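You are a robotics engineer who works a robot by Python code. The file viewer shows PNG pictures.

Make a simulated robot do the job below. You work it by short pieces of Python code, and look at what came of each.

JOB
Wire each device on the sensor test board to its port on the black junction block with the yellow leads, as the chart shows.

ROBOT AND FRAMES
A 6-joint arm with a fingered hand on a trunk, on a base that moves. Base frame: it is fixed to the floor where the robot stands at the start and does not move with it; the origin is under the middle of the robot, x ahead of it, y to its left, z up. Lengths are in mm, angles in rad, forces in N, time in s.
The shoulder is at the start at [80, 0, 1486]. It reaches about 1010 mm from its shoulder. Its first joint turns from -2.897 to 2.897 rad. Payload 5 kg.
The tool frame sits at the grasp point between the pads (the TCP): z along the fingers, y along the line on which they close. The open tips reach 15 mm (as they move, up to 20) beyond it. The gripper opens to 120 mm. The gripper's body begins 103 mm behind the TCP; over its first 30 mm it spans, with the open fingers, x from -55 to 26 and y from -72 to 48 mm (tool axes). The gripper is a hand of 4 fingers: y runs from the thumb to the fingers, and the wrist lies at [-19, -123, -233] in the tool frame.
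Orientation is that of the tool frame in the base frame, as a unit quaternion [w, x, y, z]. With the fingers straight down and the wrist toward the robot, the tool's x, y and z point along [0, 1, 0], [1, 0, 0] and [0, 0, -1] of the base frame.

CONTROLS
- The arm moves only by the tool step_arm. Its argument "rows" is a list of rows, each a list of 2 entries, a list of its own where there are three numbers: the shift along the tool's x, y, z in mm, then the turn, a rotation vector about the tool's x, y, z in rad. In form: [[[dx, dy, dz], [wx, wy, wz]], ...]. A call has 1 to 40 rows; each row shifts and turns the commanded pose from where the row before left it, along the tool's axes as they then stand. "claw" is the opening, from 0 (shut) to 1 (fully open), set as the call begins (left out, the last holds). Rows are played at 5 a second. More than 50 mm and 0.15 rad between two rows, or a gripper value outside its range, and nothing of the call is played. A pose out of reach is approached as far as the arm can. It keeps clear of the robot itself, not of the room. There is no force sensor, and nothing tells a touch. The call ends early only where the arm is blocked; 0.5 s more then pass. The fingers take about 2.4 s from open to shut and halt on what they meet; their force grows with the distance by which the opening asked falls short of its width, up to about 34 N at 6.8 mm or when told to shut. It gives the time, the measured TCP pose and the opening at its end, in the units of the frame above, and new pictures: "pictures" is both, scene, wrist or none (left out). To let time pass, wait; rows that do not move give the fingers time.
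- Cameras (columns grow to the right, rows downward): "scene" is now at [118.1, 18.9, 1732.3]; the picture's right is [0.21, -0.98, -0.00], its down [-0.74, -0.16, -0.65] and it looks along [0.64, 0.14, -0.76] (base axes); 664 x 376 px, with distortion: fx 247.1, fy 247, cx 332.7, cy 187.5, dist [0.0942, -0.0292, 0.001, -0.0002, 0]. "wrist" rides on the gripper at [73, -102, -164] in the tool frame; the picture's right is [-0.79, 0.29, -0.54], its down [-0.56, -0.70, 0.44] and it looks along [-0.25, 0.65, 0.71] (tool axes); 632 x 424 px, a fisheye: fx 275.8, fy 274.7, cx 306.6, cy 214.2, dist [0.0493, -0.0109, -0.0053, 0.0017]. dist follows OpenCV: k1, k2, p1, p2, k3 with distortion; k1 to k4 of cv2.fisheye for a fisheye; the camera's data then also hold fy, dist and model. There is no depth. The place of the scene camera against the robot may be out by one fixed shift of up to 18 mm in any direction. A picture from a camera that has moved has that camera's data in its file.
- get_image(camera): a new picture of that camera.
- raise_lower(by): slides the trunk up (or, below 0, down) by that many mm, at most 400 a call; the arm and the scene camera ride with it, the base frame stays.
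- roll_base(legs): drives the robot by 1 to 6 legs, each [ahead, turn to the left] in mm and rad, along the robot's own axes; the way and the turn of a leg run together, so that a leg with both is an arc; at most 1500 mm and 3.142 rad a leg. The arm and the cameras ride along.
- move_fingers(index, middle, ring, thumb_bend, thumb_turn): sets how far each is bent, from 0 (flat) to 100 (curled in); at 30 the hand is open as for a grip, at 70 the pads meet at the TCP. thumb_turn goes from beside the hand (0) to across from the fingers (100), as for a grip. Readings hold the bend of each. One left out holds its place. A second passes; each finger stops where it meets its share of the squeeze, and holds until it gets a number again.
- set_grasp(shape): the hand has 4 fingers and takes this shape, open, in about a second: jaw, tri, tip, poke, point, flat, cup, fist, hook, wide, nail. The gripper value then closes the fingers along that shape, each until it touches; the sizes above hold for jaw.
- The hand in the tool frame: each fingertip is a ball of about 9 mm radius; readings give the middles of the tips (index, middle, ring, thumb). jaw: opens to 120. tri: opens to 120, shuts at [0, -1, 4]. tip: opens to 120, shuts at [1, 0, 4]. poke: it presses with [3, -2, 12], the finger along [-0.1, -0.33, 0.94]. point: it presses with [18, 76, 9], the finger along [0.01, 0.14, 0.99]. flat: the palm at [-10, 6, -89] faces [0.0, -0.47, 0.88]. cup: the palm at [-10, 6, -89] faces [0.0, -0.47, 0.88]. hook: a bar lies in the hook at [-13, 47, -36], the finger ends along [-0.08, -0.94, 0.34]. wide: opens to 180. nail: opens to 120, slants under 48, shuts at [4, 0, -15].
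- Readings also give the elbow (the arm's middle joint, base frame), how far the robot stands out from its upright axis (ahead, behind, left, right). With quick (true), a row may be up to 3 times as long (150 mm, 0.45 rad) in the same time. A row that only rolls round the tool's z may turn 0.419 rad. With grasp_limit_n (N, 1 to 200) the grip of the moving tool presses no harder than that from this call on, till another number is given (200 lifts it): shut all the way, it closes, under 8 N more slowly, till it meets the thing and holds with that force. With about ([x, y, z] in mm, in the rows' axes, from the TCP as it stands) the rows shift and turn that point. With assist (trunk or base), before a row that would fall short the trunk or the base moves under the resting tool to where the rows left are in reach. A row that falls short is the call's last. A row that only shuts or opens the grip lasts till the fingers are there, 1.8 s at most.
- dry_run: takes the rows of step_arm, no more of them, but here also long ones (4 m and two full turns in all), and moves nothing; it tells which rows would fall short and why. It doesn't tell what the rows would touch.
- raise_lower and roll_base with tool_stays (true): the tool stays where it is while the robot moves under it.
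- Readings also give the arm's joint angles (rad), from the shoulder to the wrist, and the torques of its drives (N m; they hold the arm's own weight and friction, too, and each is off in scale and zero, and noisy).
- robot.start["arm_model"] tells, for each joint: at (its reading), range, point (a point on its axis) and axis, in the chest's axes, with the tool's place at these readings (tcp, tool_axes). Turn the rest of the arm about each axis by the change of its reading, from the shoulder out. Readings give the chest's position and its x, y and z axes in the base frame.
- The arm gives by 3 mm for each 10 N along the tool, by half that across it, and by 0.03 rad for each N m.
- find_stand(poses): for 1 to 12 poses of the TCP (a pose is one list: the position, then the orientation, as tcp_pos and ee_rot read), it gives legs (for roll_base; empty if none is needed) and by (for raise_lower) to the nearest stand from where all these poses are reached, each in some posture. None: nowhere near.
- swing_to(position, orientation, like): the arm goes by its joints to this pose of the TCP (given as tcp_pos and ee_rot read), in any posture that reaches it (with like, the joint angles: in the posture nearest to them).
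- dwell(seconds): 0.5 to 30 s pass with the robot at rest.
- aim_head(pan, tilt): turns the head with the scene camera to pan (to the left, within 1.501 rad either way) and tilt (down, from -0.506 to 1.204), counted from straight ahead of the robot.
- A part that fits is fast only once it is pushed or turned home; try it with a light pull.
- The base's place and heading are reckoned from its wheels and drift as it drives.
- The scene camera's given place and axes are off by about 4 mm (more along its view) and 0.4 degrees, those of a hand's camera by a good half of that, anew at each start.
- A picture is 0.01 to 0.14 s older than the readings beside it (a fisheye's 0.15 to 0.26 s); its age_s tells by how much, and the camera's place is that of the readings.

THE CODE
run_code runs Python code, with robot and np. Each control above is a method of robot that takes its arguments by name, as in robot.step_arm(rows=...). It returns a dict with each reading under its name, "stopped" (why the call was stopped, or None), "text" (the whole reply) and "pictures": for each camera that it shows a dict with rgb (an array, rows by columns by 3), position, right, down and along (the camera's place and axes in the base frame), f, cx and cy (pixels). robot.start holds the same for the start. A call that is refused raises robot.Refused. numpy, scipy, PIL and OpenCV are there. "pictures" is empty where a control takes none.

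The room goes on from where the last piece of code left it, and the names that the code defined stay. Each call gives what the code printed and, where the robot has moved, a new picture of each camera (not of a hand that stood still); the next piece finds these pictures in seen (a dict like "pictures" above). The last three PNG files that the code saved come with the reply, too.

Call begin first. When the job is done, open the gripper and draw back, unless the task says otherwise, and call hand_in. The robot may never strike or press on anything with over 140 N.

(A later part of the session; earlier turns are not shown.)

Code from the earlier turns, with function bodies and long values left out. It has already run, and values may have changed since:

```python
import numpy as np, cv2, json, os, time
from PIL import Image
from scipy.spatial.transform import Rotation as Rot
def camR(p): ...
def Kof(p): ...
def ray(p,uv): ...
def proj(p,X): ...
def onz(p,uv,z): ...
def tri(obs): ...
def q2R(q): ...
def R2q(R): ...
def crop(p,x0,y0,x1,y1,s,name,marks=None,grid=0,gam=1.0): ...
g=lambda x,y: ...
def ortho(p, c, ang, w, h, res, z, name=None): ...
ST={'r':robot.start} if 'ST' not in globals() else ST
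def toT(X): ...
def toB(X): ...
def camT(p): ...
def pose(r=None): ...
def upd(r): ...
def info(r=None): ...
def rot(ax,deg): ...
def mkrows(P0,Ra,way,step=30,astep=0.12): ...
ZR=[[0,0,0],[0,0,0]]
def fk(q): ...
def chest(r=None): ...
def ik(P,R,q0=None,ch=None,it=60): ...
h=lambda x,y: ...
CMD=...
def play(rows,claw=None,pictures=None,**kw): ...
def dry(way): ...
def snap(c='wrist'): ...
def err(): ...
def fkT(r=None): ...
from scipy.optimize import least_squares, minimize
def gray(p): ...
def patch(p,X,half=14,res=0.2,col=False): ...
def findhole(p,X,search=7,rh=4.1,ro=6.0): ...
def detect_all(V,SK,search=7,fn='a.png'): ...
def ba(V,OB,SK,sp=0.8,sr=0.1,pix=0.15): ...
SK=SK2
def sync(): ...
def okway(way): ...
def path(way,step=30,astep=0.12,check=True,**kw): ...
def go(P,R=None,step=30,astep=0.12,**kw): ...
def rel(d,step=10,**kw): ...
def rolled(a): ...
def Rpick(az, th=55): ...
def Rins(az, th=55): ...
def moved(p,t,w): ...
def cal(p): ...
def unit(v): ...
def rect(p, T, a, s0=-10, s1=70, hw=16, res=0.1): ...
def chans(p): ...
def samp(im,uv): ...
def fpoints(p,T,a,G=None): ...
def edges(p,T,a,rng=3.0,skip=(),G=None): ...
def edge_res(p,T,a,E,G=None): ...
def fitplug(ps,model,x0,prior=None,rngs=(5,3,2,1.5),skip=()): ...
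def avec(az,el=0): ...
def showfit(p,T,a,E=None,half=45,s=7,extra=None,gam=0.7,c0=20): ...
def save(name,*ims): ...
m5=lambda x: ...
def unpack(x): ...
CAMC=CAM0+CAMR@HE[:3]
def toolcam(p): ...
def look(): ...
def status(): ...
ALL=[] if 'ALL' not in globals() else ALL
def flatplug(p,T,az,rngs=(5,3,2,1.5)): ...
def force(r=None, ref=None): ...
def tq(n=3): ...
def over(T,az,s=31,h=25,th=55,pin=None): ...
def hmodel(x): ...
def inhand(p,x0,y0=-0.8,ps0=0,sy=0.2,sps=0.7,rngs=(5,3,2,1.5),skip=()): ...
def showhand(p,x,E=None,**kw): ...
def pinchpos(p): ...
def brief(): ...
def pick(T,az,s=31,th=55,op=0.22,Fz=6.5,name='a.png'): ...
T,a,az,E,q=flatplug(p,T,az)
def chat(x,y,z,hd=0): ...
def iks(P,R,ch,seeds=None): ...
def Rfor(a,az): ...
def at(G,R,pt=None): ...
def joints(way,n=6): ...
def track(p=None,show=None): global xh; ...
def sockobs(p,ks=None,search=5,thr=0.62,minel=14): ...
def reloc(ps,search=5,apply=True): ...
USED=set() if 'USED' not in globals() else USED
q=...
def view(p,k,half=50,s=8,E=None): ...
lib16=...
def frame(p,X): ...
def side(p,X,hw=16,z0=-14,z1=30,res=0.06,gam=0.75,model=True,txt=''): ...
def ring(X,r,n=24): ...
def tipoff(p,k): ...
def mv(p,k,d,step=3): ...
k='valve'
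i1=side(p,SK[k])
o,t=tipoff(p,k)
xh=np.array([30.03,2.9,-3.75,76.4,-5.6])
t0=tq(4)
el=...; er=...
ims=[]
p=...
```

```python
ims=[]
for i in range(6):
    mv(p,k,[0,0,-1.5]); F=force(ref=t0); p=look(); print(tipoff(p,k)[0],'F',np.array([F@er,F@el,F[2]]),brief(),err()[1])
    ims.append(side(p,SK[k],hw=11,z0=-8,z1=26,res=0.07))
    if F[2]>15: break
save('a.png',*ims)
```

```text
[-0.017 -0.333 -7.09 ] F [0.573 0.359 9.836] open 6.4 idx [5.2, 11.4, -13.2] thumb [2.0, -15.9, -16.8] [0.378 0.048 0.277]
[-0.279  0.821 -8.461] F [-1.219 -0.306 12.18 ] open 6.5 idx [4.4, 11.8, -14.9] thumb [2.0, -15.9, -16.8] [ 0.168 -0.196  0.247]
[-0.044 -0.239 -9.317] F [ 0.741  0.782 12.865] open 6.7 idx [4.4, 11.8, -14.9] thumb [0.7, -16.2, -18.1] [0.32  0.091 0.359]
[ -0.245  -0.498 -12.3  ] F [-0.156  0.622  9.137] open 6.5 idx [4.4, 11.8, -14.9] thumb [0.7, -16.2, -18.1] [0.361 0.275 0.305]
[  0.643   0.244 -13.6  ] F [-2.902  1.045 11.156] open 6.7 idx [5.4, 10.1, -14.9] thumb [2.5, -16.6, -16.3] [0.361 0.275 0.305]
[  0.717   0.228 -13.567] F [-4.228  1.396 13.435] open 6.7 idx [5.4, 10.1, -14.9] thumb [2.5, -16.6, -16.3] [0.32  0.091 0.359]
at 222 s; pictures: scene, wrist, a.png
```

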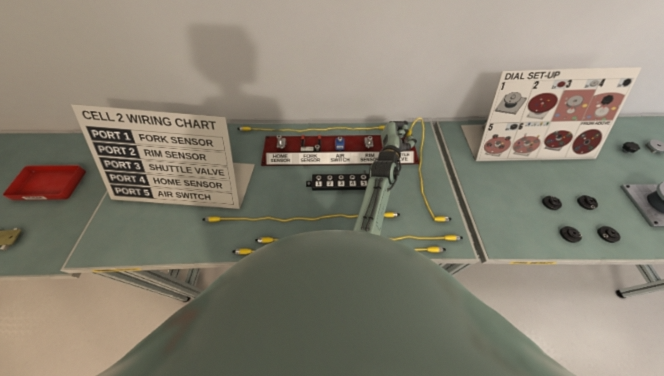

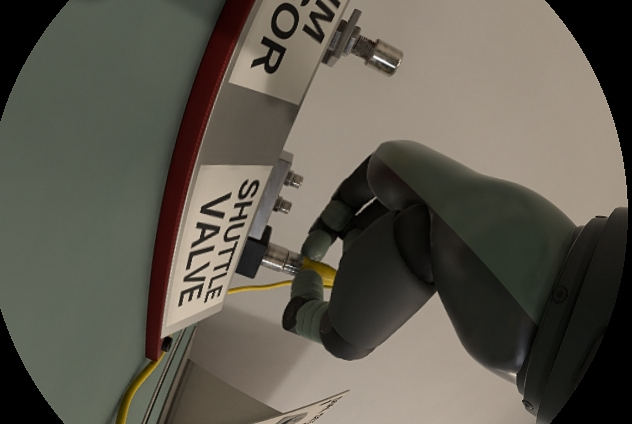

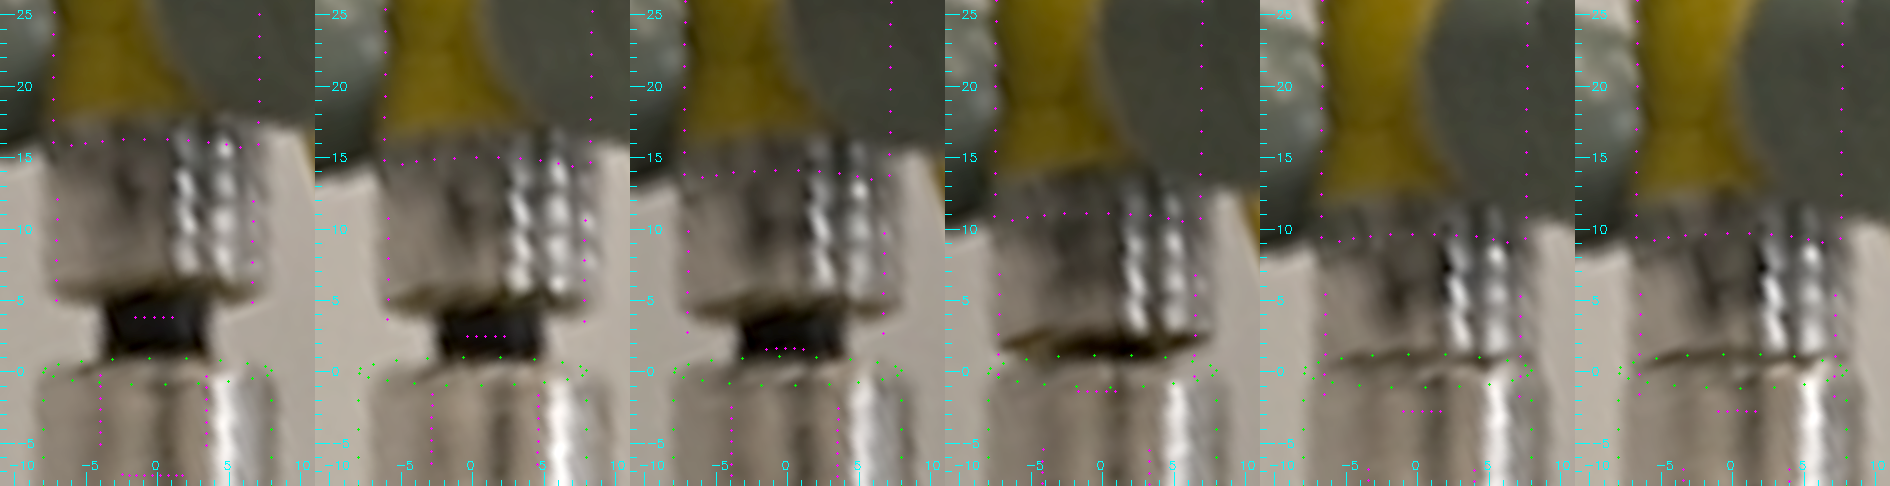

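```python
ims=[]; print(CMD[0])
for dz in (4,3,2,1.5,1.5,1.5,1.5):
    mv(p,k,[0,0,dz]); F=force(ref=t0); p=look(); print(tipoff(p,k)[0],'F',np.array([F@er,F@el,F[2]]),brief())
    ims.append(side(p,SK[k],hw=11,z0=-8,z1=26,res=0.08,model=None))
    if F[2]<-2.5: break
save('a.png',*ims)
```

```text
[ 879.818 -288.609  891.881]
[  0.501   0.299 -13.59 ] F [-0.435 -0.325 10.053] open 6.7 idx [5.0, 11.2, -14.7] thumb [2.5, -16.6, -16.3]
[ -0.875   0.425 -12.747] F [-0.014 -0.322  4.318] open 6.7 idx [5.3, 10.4, -14.8] thumb [3.3, -16.3, -16.7]
[ -1.451   0.744 -12.015] F [ 0.006 -1.674  1.155] open 6.7 idx [5.1, 10.7, -15.1] thumb [3.3, -16.3, -16.7]
[ -0.806   1.755 -11.482] F [ 0.851 -1.617 -0.415] open 6.7 idx [5.1, 10.6, -14.6] thumb [3.5, -16.4, -17.0]
[  0.17    2.119 -10.685] F [ 0.486 -1.266 -3.696] open 6.7 idx [5.1, 10.6, -14.6] thumb [3.5, -16.4, -17.0]
at 224 s; pictures: scene, wrist, a.png
```

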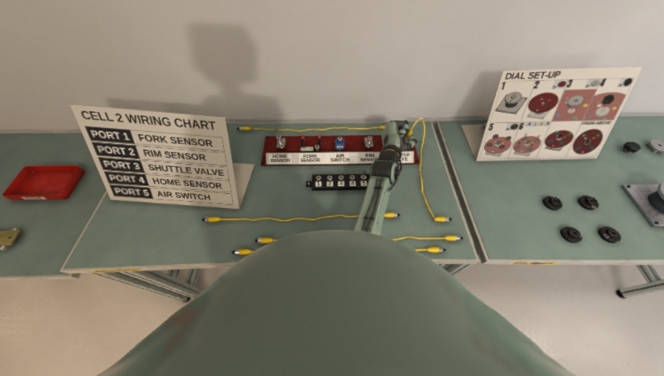

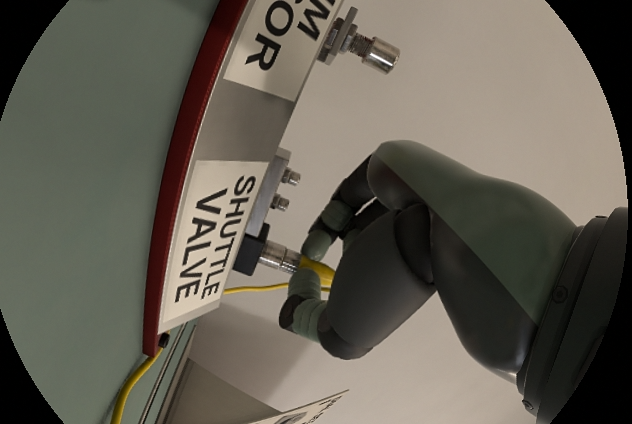

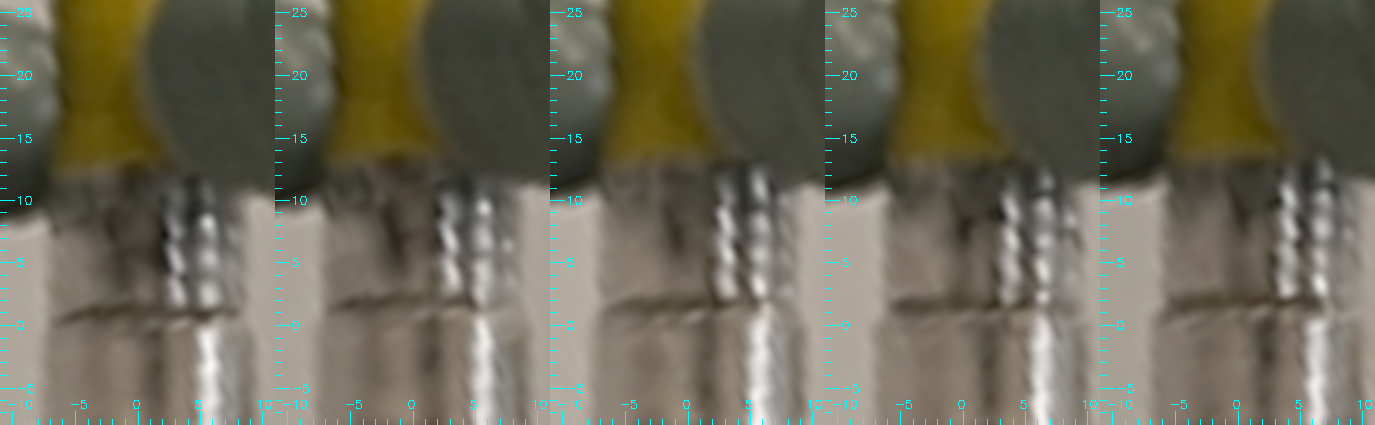

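```python
mv(p,k,[0,0,-2]); USED.add('valve')
play([ZR]*3,claw=0.24); p=look(); ims=[side(p,SK[k],hw=25,z0=-15,z1=50,res=0.1,model=None)]
u=CMD[1][:,2].copy(); u[2]=0; u=unit(u)
rel(-15*u+[0,0,8],step=5); rel(-30*u+[0,0,25],step=8); p=look(); ims.append(side(p,SK[k],hw=25,z0=-15,z1=50,res=0.1,model=None))
rel(-40*u+[0,0,80],step=20); p=look(); ims.append(side(p,SK[k],hw=25,z0=-15,z1=50,res=0.1,model=None))
save('a.png',*ims)
S=snap('scene'); crop(S,180,90,500,280,4,'b.png')
```

```text
at 231 s; pictures: scene, wrist, a.png, b.png
```

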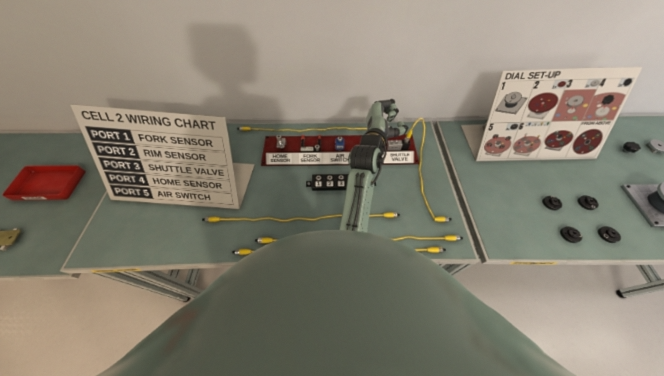

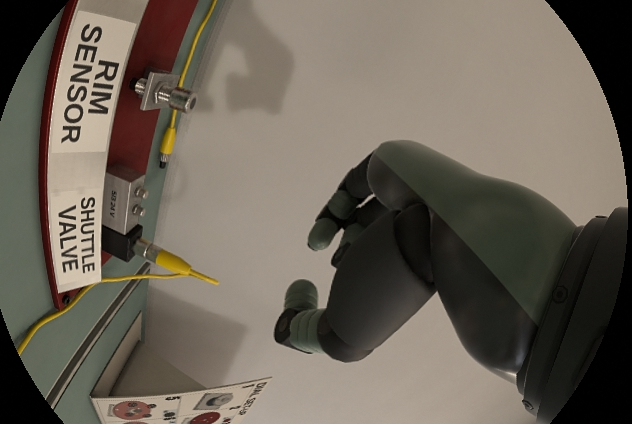

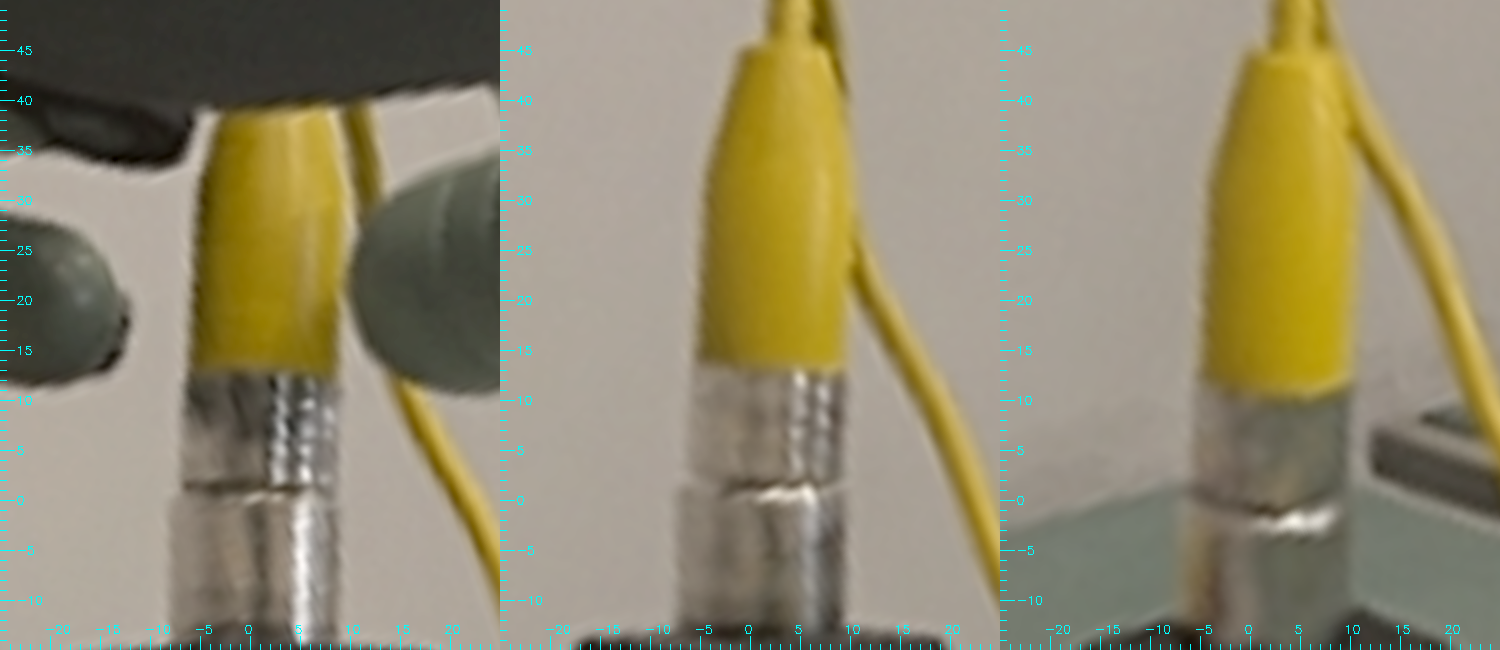

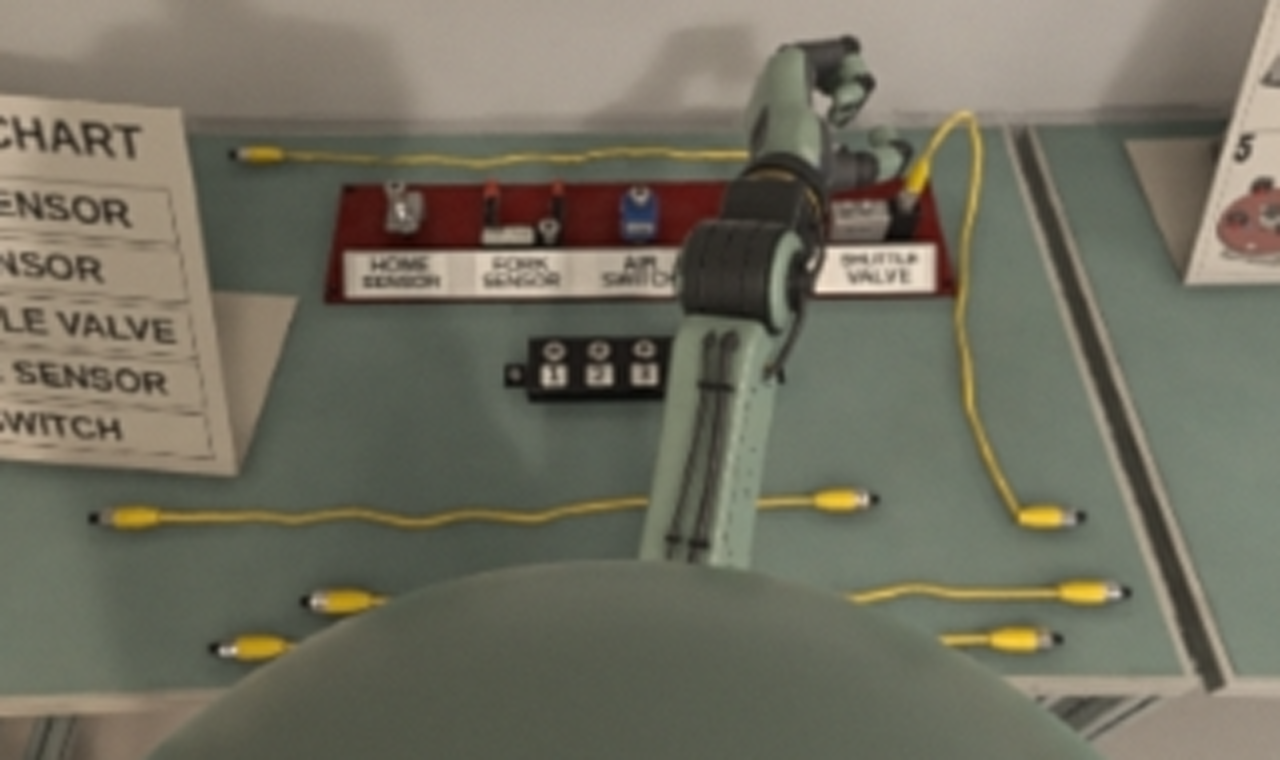

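```python
sp=lambda x,y:(180+(x+.5)/4-.5,90+(y+.5)/4-.5)
so={'p1':sp(554,350),'p2':sp(599,350),'p3':sp(644,349),'fork':sp(547,225),'air':sp(639,195),'home':sp(395,188)}
f=lambda x:np.r_[((proj(moved(S,x[:3],np.radians(x[3:])),[SK[k] for k in so])-np.array(list(so.values())))/0.3).ravel(),x[:3]/10,x[3:]/0.4]
s_=least_squares(f,np.zeros(6)); SHE=s_.x; print(SHE,s_.fun[:12]*0.3)
def scene():
    p=snap('scene'); return moved(p,SHE[:3],np.radians(SHE[3:]))
Sc=moved(S,SHE[:3],np.radians(SHE[3:]))
for n,(t,b) in dict(Bl=((90,518),(160,517)),Cl=((301,601),(375,602)),Dl=((209,650),(286,648)),Br=((879,498),(815,500)),Ar=((1086,516),(1020,516)),Cr=((1131,593),(1059,593)),Dr=((1063,638),(992,638)),El=((229,155),(283,155))).items():
    T=onz(Sc,sp(*t),829.5);B=onz(Sc,sp(*b),829.5); print(n,T,np.degrees(np.arctan2(*(T-B)[1::-1])).round())
for uv in [(10,716),(250,695),(1000,680),(1190,675),(250,132),(1005,128)]: print('edge',onz(Sc,sp(*uv),822))
upd(robot.raise_lower(by=150)); CMD[0]=CMD[0]+[0,0,150]; print(err())
```

```text
[ -2.539  10.713 -12.601  -0.172   0.019  -0.1  ] [ 0.025  0.192 -0.022 -0.016 -0.086  0.083  0.251  0.465 -0.107 -0.525 -0.058 -0.158]
Bl [561.855 424.164 829.5  ] 90.0
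Cl [489.54  244.033 829.5  ] 89.0
Dl [451.983 305.427 829.5  ] 91.0
Br [ 578.976 -220.969  829.5  ] -88.0
Ar [ 564.27  -384.805  829.5  ] -89.0
Cr [ 499.111 -401.399  829.5  ] -89.0
Dr [ 462.504 -340.933  829.5  ] -89.0
El [974.835 398.977 829.5  ] 91.0
edge [408.69  438.184 822.   ]
edge [420.244 270.695 822.   ]
edge [ 432.195 -289.914  822.   ]
edge [ 438.886 -429.34   822.   ]
edge [1017.015  387.839  822.   ]
edge [1024.214 -418.255  822.   ]
(array([ 2.575, -1.198, -3.581]), array([0.293, 0.463, 0.147]))
at 233 s; pictures: scene, wrist
```

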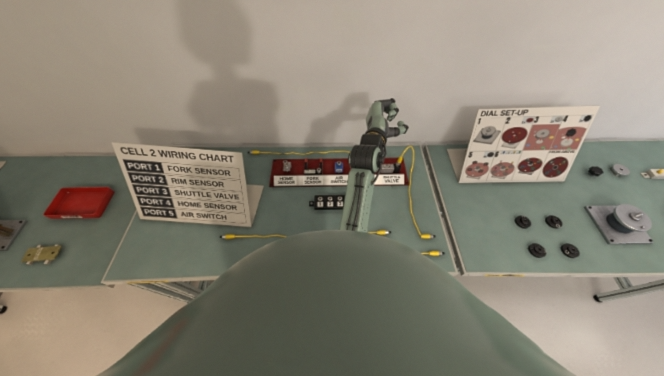

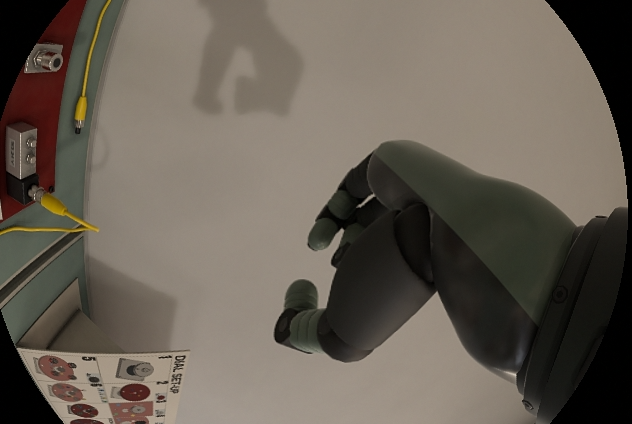

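```python
PINCH=np.array([3.8,-2.0,-16.])
w=[at((700,-100,1120),Rins(105,72)),at((620,0,1080),rot(Rpick(100)[:,1],-45)@Rpick(100,72)),at((520,130,980),Rpick(90,70)),over((489.5,244),89,s=34,h=60,th=70)]
joints(w); path(w,step=30,astep=0.1)
p=look(); T,a,az,E,q=flatplug(p,(489.5,244),89,rngs=(7,5,3,2,1.5)); print(T,az,q)
def top(p,c,w=300,h=200,res=0.3,z=826,name='b.png',marks=None):
    im=ortho(p,c,0,w,h,res,z); im=(255*(im/255.)**0.75).astype(np.uint8)
    st=20 if w<500 else 50
    for y in range(int((c[1]-w/2)//st+1)*st,int(c[1]+w/2),st):
        X=int((c[1]+w/2-y)/res); cv2.line(im,(X,0),(X,8),(0,255,255),1); cv2.putText(im,str(y),(X-12,20),0,.4,(0,255,255),1)
    for x in range(int((c[0]-h/2)//st+1)*st,int(c[0]+h/2),st):
        Y=int((c[0]+h/2-x)/res); cv2.line(im,(0,Y),(8,Y),(0,255,255),1); cv2.putText(im,str(x),(10,Y+4),0,.4,(0,255,255),1)
    for m in (marks if marks is not None else []): cv2.drawMarker(im,(int((c[1]+w/2-m[1])/res),int((c[0]+h/2-m[0])/res)),(255,0,255),cv2.MARKER_CROSS,9,1)
    if name: Image.fromarray(im).save(name)
    return im
top(p,(490,240))
```

```text
q [-0.18 -0.02  0.    2.11 -0.92 -1.1  -0.58] e 0.0 elbow [ 222.    5. 1076.] wrist [ 532.   61. 1209.] cam [ 563.   31. 1101.]
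  q [-0.19 -0.02  0.    2.36 -0.38 -1.64 -0.31] e 0.0 elbow [ 221.    5. 1076.] wrist [ 487.   56. 1284.] cam [ 501.  109. 1182.]
  q [-0.17 -0.4   0.    2.33  0.18 -1.23  0.28] e 0.0 elbow [  72.  -21. 1094.] wrist [ 399.   34. 1176.] cam [ 422.  143. 1143.]
  q [-0.59 -0.43  0.    2.09 -0.15 -0.95  0.77] e 0.0 elbow [  82.  -74. 1097.] wrist [ 366.  116. 1089.] cam [ 391.  225. 1056.]
DRY: would fall short: row 3, 4 (row 3: the arm would meet the robot's body; short by 47.0 mm and 0.192 rad; no clear posture reaches the last pose from here; it does with the base -100.0 mm ahead and 0.0 to the left; it does with the tool turned by [-0.227, 0.105, 0.07] rad about the base axes; with assist the robot looks for a place from which the rows are in reach)
fingertips at the last pose, as no
Traceback (most recent call last):
  File "code51", line 4, in <module>
    joints(w); path(w,step=30,astep=0.1)
               ~~~~^^^^^^^^^^^^^^^^^^^^^
RuntimeError: not in reach
at 233 s; pictures: scene, wrist
```

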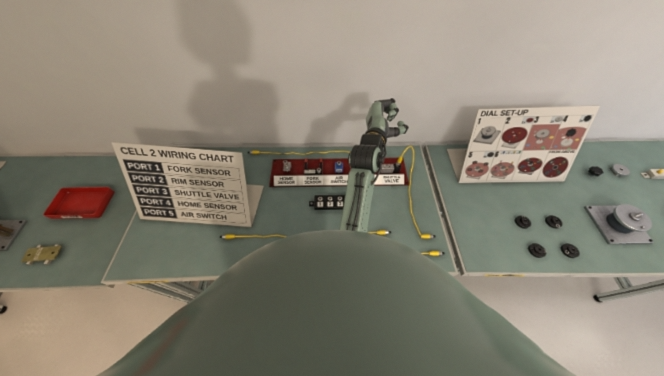

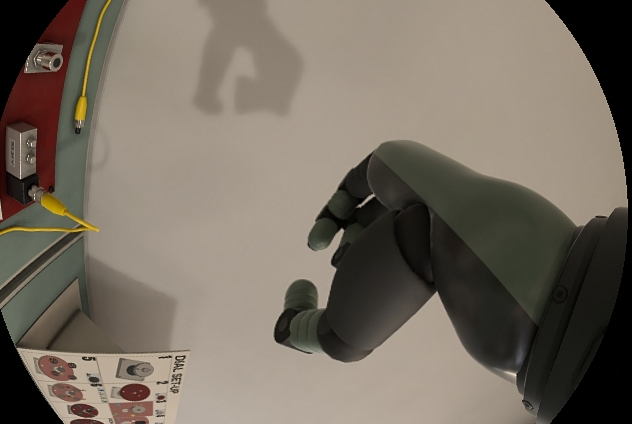

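```python
path([at((720,-100,1120),Rins(105,72)),at((700,0,1090),rot(Rpick(100)[:,1],-45)@Rpick(100,72))],step=30,astep=0.1)
upd(robot.roll_base(legs=[[-110,0]],tool_stays=True)); print(err(),chest()[0])
w=[at((580,130,980),Rpick(90,70)),over((489.5,244),89,s=34,h=60,th=70)]
joints(w); path(w,step=30,astep=0.1)
p=look(); T,a,az,E,q=flatplug(p,(489.5,244),89,rngs=(7,5,3,2,1.5)); print(T,az,q)
def top(p,c,w=300,h=200,res=0.3,z=826,name='b.png',marks=None):
    im=ortho(p,c,0,w,h,res,z); im=(255*(im/255.)**0.75).astype(np.uint8)
    st=20 if w<500 else 50
    for y in range(int((c[1]-w/2)//st+1)*st,int(c[1]+w/2),st):
        X=int((c[1]+w/2-y)/res); cv2.line(im,(X,0),(X,8),(0,255,255),1); cv2.putText(im,str(y),(X-12,20),0,.4,(0,255,255),1)
    for x in range(int((c[0]-h/2)//st+1)*st,int(c[0]+h/2),st):
        Y=int((c[0]+h/2-x)/res); cv2.line(im,(0,Y),(8,Y),(0,255,255),1); cv2.putText(im,str(x),(10,Y+4),0,.4,(0,255,255),1)
    for m in (marks if marks is not None else []): cv2.drawMarker(im,(int((c[1]+w/2-m[1])/res),int((c[0]+h/2-m[0])/res)),(255,0,255),cv2.MARKER_CROSS,9,1)
    if name: Image.fromarray(im).save(name)
    return im
_=top(p,(490,240))
```

```text
(array([ 1.372,  0.417, -1.069]), array([-0.092,  0.219,  0.041])) [  -1.018   -0.156 1483.7  ]
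  q [-0.09  0.04  0.    1.94  0.23 -1.29  0.22] e 0.0 elbow [ 133.    5. 1078.] wrist [ 459.   34. 1176.] cam [ 482.  143. 1143.]
  q [-0.38 -0.17  0.    1.9   0.02 -1.    0.51] e 0.0 elbow [  49.  -12. 1076.] wrist [ 366.  116. 1089.] cam [ 391.  225. 1056.]
[489.137 241.322 829.6  ] 90.27601184962137 (49, 0.1)
at 243 s; pictures: scene, wrist, b.png
```

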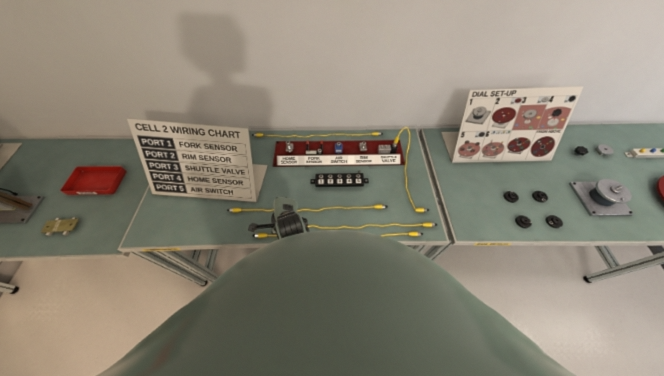

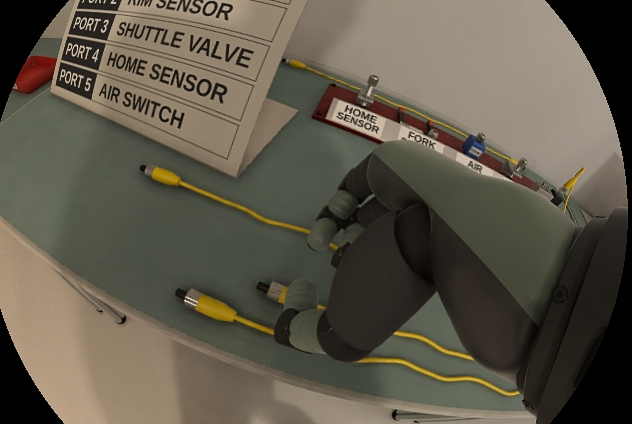

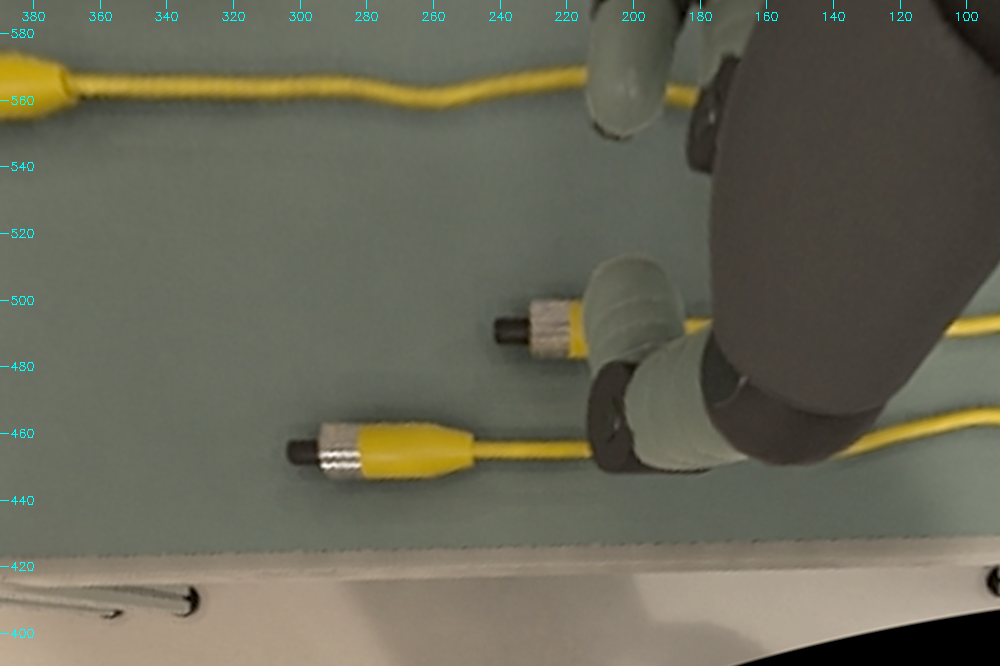

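```python
q=toolcam(p)
def onx(q,uv,x): d=ray(q,uv); return q['position']+d*(x-q['position'][0])/d[0]
print(ST['r']['fingertips'])
pts=[(302,294),(296,328),(345,335),(321,237),(333,214),(345,200),(343,252)]
for uv in pts: print(uv,onx(q,uv,3),onx(q,uv,8))
crop(p,260,160,420,380,5,'a.png',marks=pts,gam=0.6,grid=10)
```

```text
[[3.7, 24.6, -14.9], [-11.1, -4.4, -56.2], [-33.0, -8.0, -66.4], [1.8, -25.3, -17.0]]
(302, 294) [  3.    -26.269 -19.678] [  8.    -31.661 -30.213]
(296, 328) [  3.    -51.024 -27.191] [  8.    -54.617 -37.18 ]
(345, 335) [  3.    -60.631 -73.092] [  8.    -63.525 -79.744]
(321, 237) [  3.     22.383 -18.556] [  8.     13.454 -29.172]
(333, 214) [  3.     42.102 -25.649] [  8.    31.74 -35.75]
(345, 200) [  3.     49.54  -37.759] [  8.     38.637 -46.979]
(343, 252) [  3.     -6.913 -53.492] [  8.    -13.712 -61.569]
at 243 s; pictures: a.png
```

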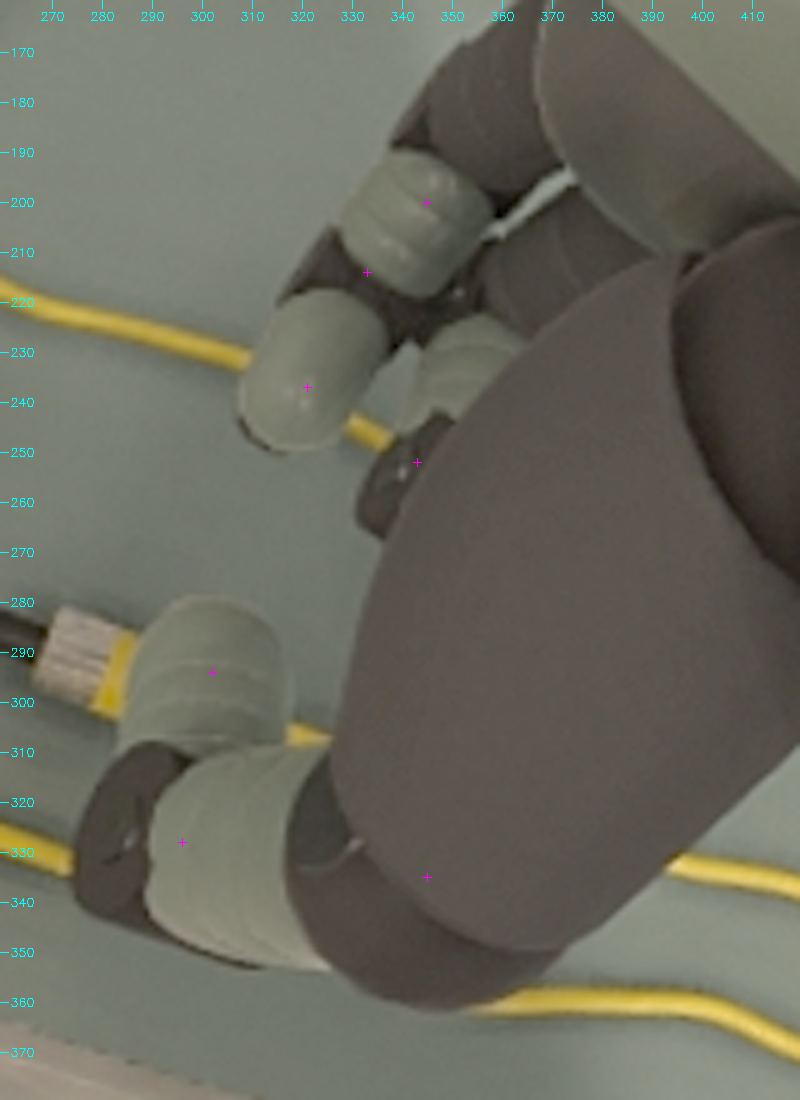

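```python
lib17 = r'''
def Fz(t0,n=1):
    r=ST['r']
    if n>1: r={**r,'joint torques':(np.array(r['joint torques'])+(n-1)*tq(n-1))/n}
    return force(r,t0)
def pick(T,az,s=34,th=68,dpsi=4,op=0.19,flip=False,zmax=832.6,name='a.png',hold=16):
    global xh
    play([ZR],claw=op,grasp_limit_n=5)
    Rf=lambda az:Rpick(az+dpsi+(180 if flip else 0),th)
    G=np.array([T[0],T[1],848.])-s*avec(az)
    go(*at(G,Rf(az)),step=12)
    p=look(); T,a,az,E,q=flatplug(p,T,az); d=T-s*avec(az)-pinchpos(p); print('plug',T,az,q,d)
    ims=[showfit(p,T,a,E,half=40,s=5)]
    if q[0]<30 or np.hypot(d[0],d[1])>8: save(name,*ims); raise RuntimeError('check the plug fit')
    dR=Rf(az)@p['R'].T
    if np.degrees(np.linalg.norm(Rot.from_matrix(dR).as_rotvec()))<0.8: dR=np.eye(3)
    Rn=dR@CMD[1]; G=CMD[0]+CMD[1]@PINCH+[d[0],d[1],0]
    go(*at(G,Rn),step=4,check=False); rel([0,0,837.5-pinchpos(p)[2]],step=4); t0=tq(3); zs=[]
    for i in range(9):
        rel([0,0,-1.4]); F=force(ref=t0); zs.append(pinchpos(look())[2]-CMD[0][2])
        if F[2]>1.5:
            F=Fz(t0,3)
            if F[2]>1.7: break
    p=ALL[-1]; zc=CMD[0][2]+np.mean(zs[:-1] or zs)+F[2]/2.2; print('touch',i,F,'contact z',round(zc,1),pinchpos(p),brief()); ims.append(showfit(p,T,a,half=40,s=5))
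    if zc>zmax: save(name,*ims); raise RuntimeError('touched too high')
    rel([0,0,max(0,(F[2]-1.5)/2.5)])
    play([ZR]*8,claw=0.0)
    rel([0,0,8],step=8); p=look()
    if ST['r']['opening']<4: ims.append(showfit(p,T,a,half=40,s=5)); save(name,*ims); raise RuntimeError('empty '+brief())
    play([ZR]*4,claw=0.0,grasp_limit_n=hold)
    if flip: p=look(); ims.append(showfit(p,T+[0,0,8],a,half=40,s=5)); print(brief())
    else:
        xh=np.array([s,1,-3.5,th,dpsi-3]); p,E=track(); p,E=track(p); ims.append(showhand(p,xh,E,half=40,s=5))
    save(name,*ims)
def camh(x): T,a=hmodel(x); return float(-a@(CAMC-T))
'''
open('lib17.py','w').write(lib17); exec(lib17)
pick(T,az); print('camera over the tip',camh(xh))
```

```text
plug [487.006 241.708 829.6  ] 90.94378603743321 (76, 0.1) [ -1.621  -0.348 -19.135]
touch 5 [1.127 1.089 2.628] contact z 830.6 [487.161 208.533 830.443] open 22.7 idx [4.1, 19.6, -14.7] thumb [3.1, -21.2, -15.9]
hand [33.598  0.633 -5.383 65.685 -0.777] (77, 0.18) tip [479.397 241.669 835.553] axis [-0.102  0.994 -0.038] open 6.9 idx [4.9, 10.3, -13.3] thumb [2.7, -17.4, -17.1]
hand [33.653  1.019 -5.14  66.001 -0.977] (76, 0.18) tip [479.517 241.73  835.351] axis [-0.105  0.994 -0.032] open 6.9 idx [4.9, 10.3, -13.3] thumb [2.7, -17.4, -17.1]
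camera over the tip 30.54417076559884
at 258 s; pictures: scene, wrist, a.png
```

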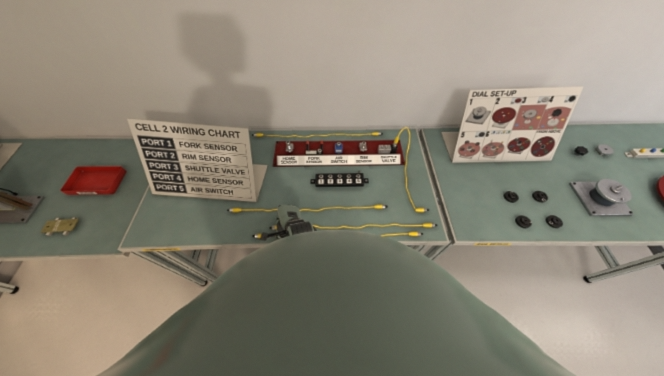

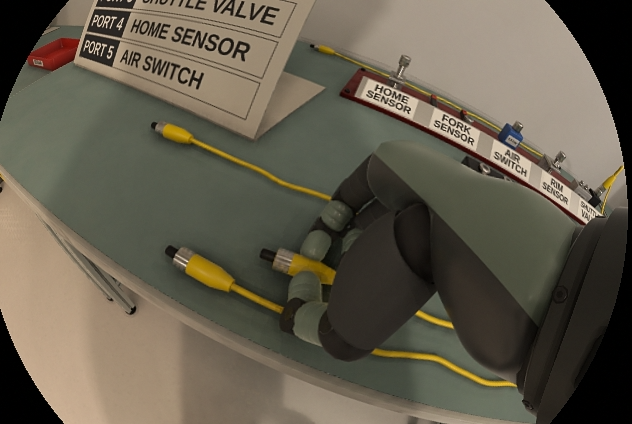

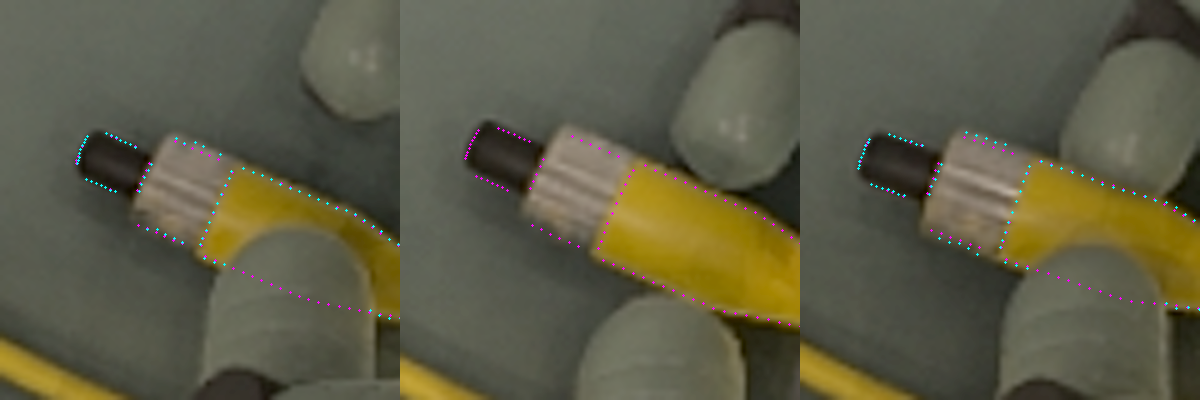

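```python
def Rmid(az,deg,th=68): R=Rpick(az,th); return rot(R[:,1],-deg)@R
rel([3,-3,25],step=8)
w=[at((530,130,930),Rmid(95,10)),at((600,20,1000),Rmid(100,45)),at((690,-70,1005),Rmid(108,90))]
joints(w); path(w,step=15,astep=0.07); p,E=track(); ps=[p]
upd(robot.raise_lower(by=-150,tool_stays=True)); print(err())
T,a=hmodel(xh); k='rim'
w=[at((780,-125,965),Rfor(a,115),T)]; joints(w+[at(SK[k]+[0,0,50],Rfor(a,118),T),at(SK[k]+[0,0,-12],Rfor(a,118),T)]); path(w,step=12); p,E=track(show='a.png'); ps.append(p)
for p in ps: print({k:(round(v[1],2),v[2][:2].round(1).tolist()) for k,v in sockobs(p,search=7).items()})
S=scene(); crop(S,200,90,500,280,4,'b.png')
```

```text
q [-0.15 -0.08  0.    1.95  0.14 -1.21  0.13] e 0.0 elbow [  83.    2. 1074.] wrist [ 415.   52. 1137.] cam [ 429.  157. 1089.]
  q [-0.15  0.1   0.    1.97 -0.31 -1.38 -0.21] e 0.0 elbow [ 156.   13. 1082.] wrist [ 470.   61. 1209.] cam [ 482.  122. 1110.]
  q [-0.17  0.16  0.    1.59 -1.   -0.88 -0.28] e 0.0 elbow [ 179.   18. 1087.] wrist [ 515.   76. 1108.] cam [546.  55. 998.]
hand [33.679  1.93  -4.912 68.714 -1.269] (68, 0.17) tip [688.449 -73.057 970.145] axis [-0.028  0.003 -1.   ] open 6.9 idx [4.9, 10.3, -13.3] thumb [2.7, -17.4, -17.1]
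(array([1.818, 0.19 , 0.27 ]), array([ 0.028,  0.225, -0.064]))
  q [-0.    0.39  0.    1.67 -0.58 -0.88 -0.8 ] e 0.0 elbow [270.   0. 973.] wrist [ 588.    2. 1097.] cam [624. -16. 987.]
  q [ 0.03  0.58  0.    1.27 -0.59 -0.66 -0.73] e 0.0 elbow [ 335.   -9. 1016.] wrist [ 673.  -20. 1072.] cam [709. -35. 963.]
  q [ 0.03  0.57  0.    1.11 -0.75 -0.53 -0.54] e 0.0 elbow [ 331.   -9. 1012.] wrist [ 673.  -20. 1010.] cam [709. -35. 901.]
hand [33.746  2.315 -4.744 69.575 -1.252] (68, 0.12) tip [ 781.621 -126.105  964.981] axis [-0.011  0.014 -1.   ] open 6.9 idx [4.9, 10.3, -13.3] thumb [2.7, -17.4, -17.1]
{'p1': (0.9, [-3.0, 0.6]), 'p2': (0.92, [-3.0, 0.8]), 'p3': (0.92, [-2.6, 0.8]), 'p4': (0.9, [-2.6, 0.8]), 'p5': (0.83, [-2.6, 1.0])}
{'p3': (0.91, [-2.2, 1.2]), 'p4': (1.25, [-2.4, 1.0]), 'p5': (0.97, [-2.2, 0.6])}
at 272 s; pictures: scene, wrist, a.png, b.png
```

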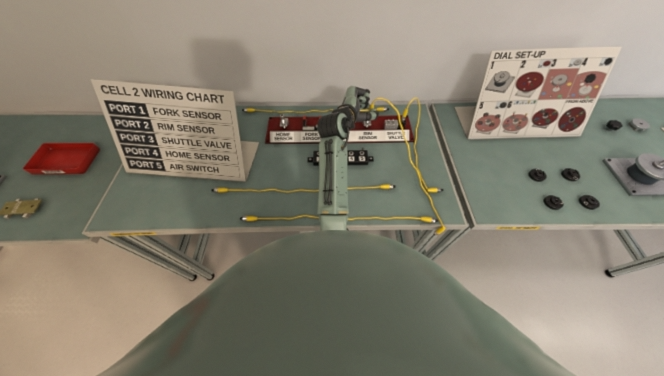

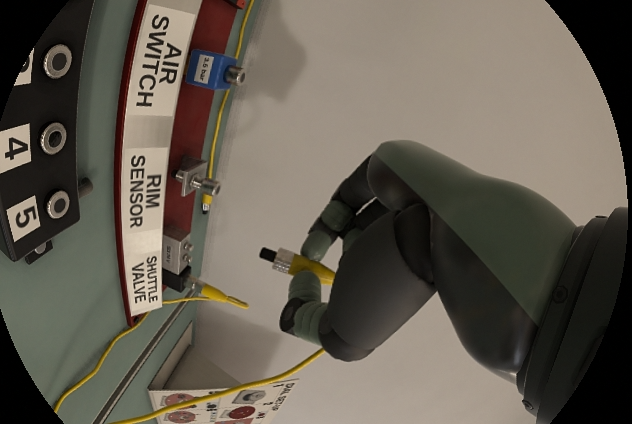

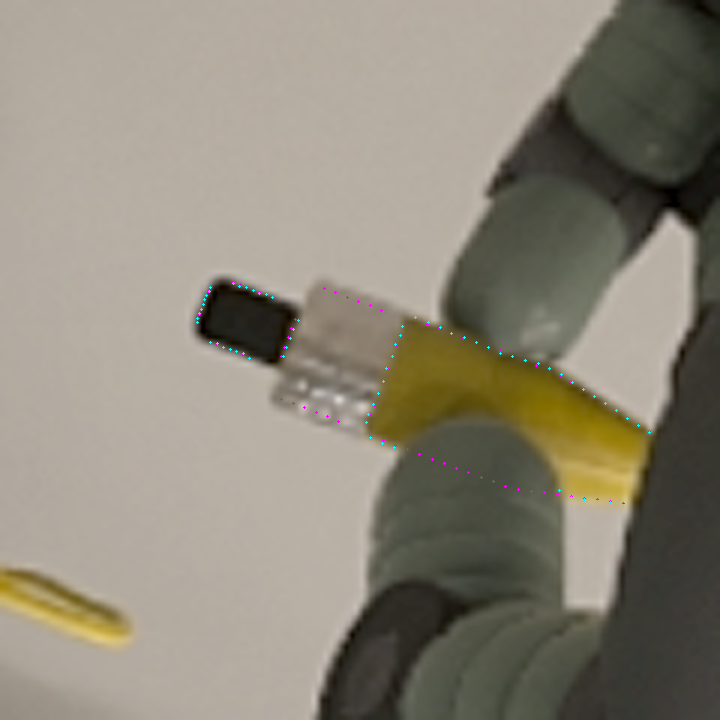

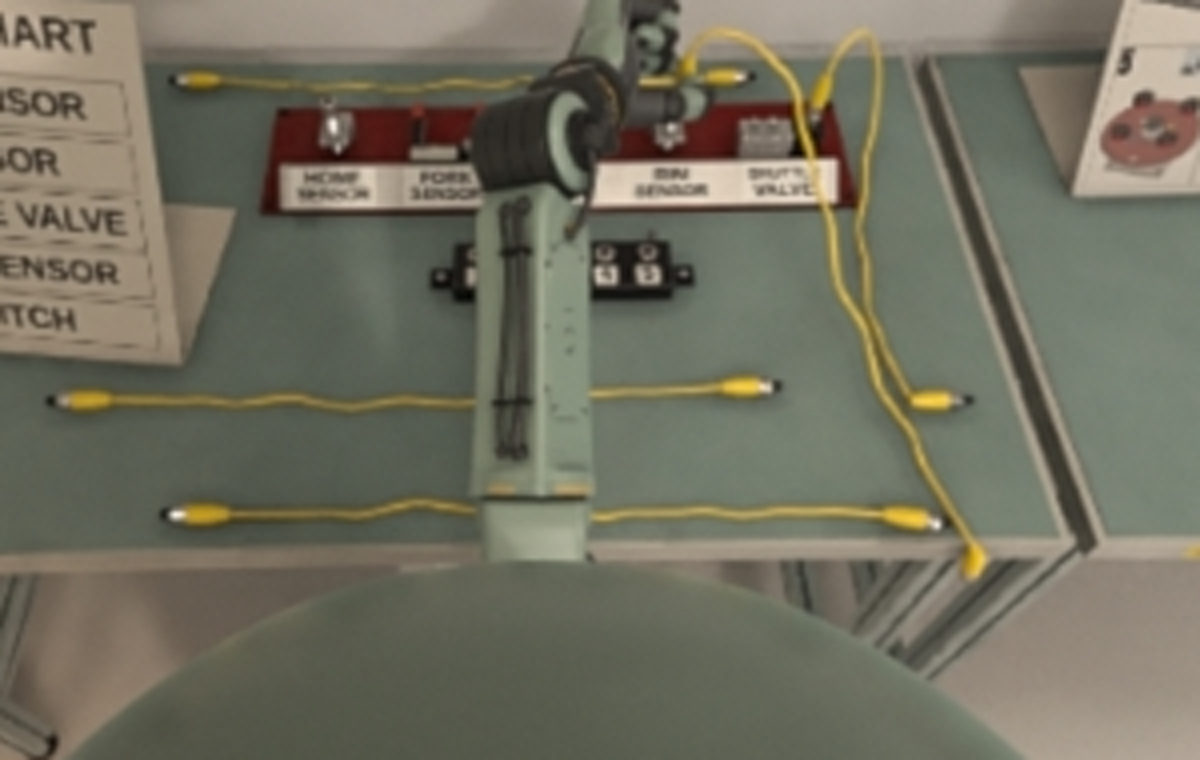

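```python
R=CMD[1].copy()
go(*at((850,-110,980),R,T),step=6); p,E=track(); ps.append(p); S=scene(); i1=crop(S,340,80,480,250,4,None)
go(*at((880,-70,1010),R,T),step=6); p,E=track(); ps.append(p); S=scene(); i2=crop(S,340,80,480,250,4,None)
save('a.png',i1,i2)
```

```text
hand [33.648  2.581 -4.96  71.518 -0.883] (68, 0.2) tip [ 851.667 -109.006  978.178] axis [-0.019  0.048 -0.999] open 6.4 idx [4.9, 10.3, -13.3] thumb [1.8, -18.2, -16.7]
hand [33.84   2.587 -4.908 71.51  -1.012] (67, 0.1) tip [ 880.444  -67.664 1006.655] axis [-0.021  0.047 -0.999] open 5.9 idx [4.9, 10.3, -13.3] thumb [3.3, -16.7, -16.8]
at 280 s; pictures: scene, wrist, a.png
```

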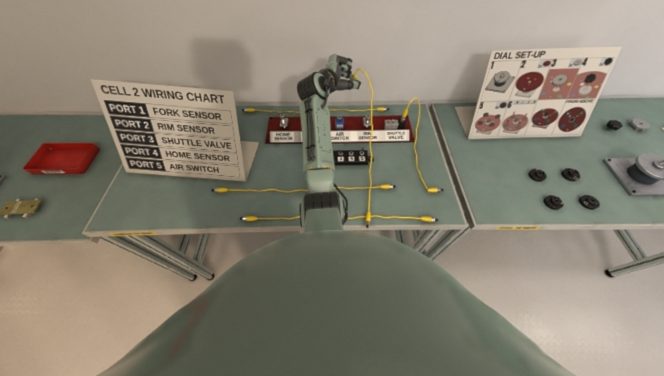

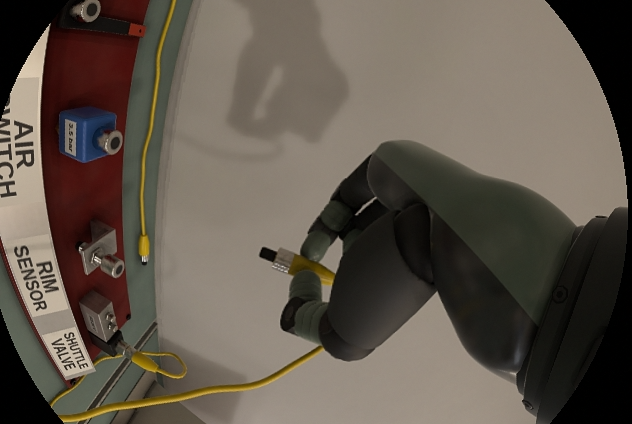

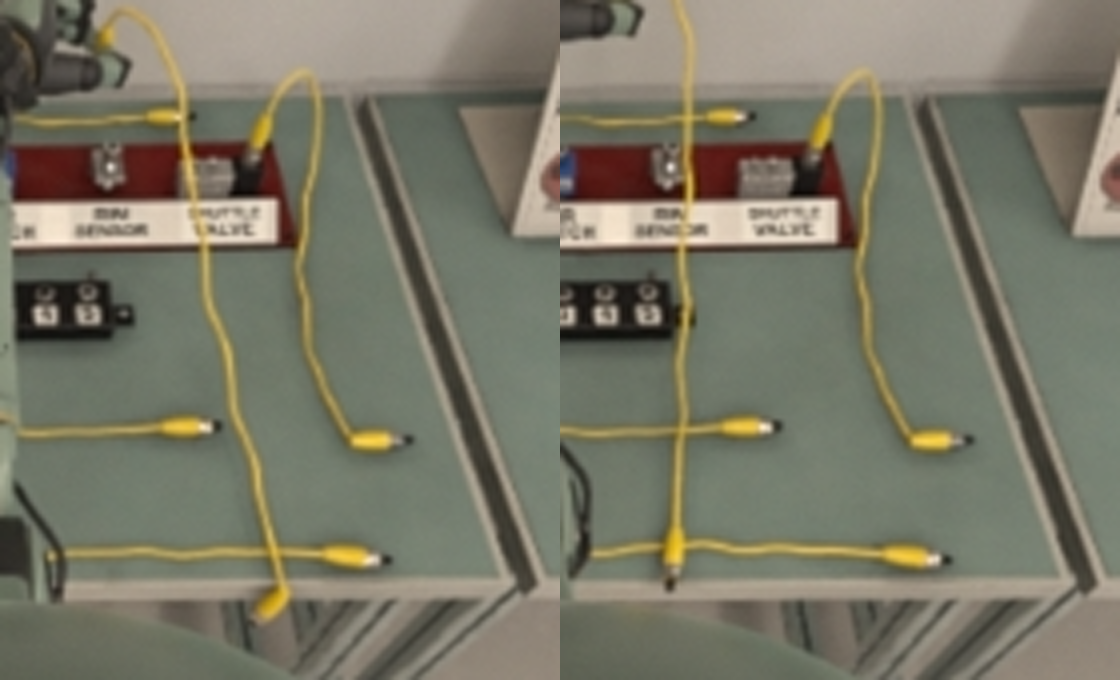

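```python
upd(robot.raise_lower(by=200,tool_stays=True)); print(err(),chest()[0])
w=[at((780,-100,1180),R),at((640,-130,1310),R),at((600,-170,1375),R)]
joints(w); path(w,step=8); robot.dwell(seconds=3); p,E=track()
S=scene(); crop(S,260,40,520,300,4,'b.png')
```

```text
(array([ 1.719,  0.623, -3.707]), array([0.164, 0.279, 0.372])) [  -0.903    0.441 1532.3  ]
  q [-0.04  0.37  0.    1.64 -0.64 -0.87 -0.72] e 0.0 elbow [ 263.    9. 1167.] wrist [ 587.   24. 1278.] cam [ 622.    6. 1168.]
  q [ 0.02  0.26  0.    2.28 -0.43 -1.3  -1.07] e 0.0 elbow [ 222.   -2. 1149.] wrist [ 447.   -6. 1408.] cam [ 482.  -24. 1298.]
  q [ 0.14  0.36  0.    2.44 -0.3  -1.52 -1.22] e 0.0 elbow [ 258.  -25. 1165.] wrist [ 407.  -46. 1473.] cam [ 442.  -64. 1363.]
hand [33.6    3.938 -4.681 75.482 -3.631] (68, 0.15) tip [ 598.892 -170.347 1335.858] axis [-0.092  0.09  -0.992] open 5.7 idx [4.9, 10.3, -13.3] thumb [2.3, -16.8, -15.4]
at 301 s; pictures: scene, wrist, b.png
```

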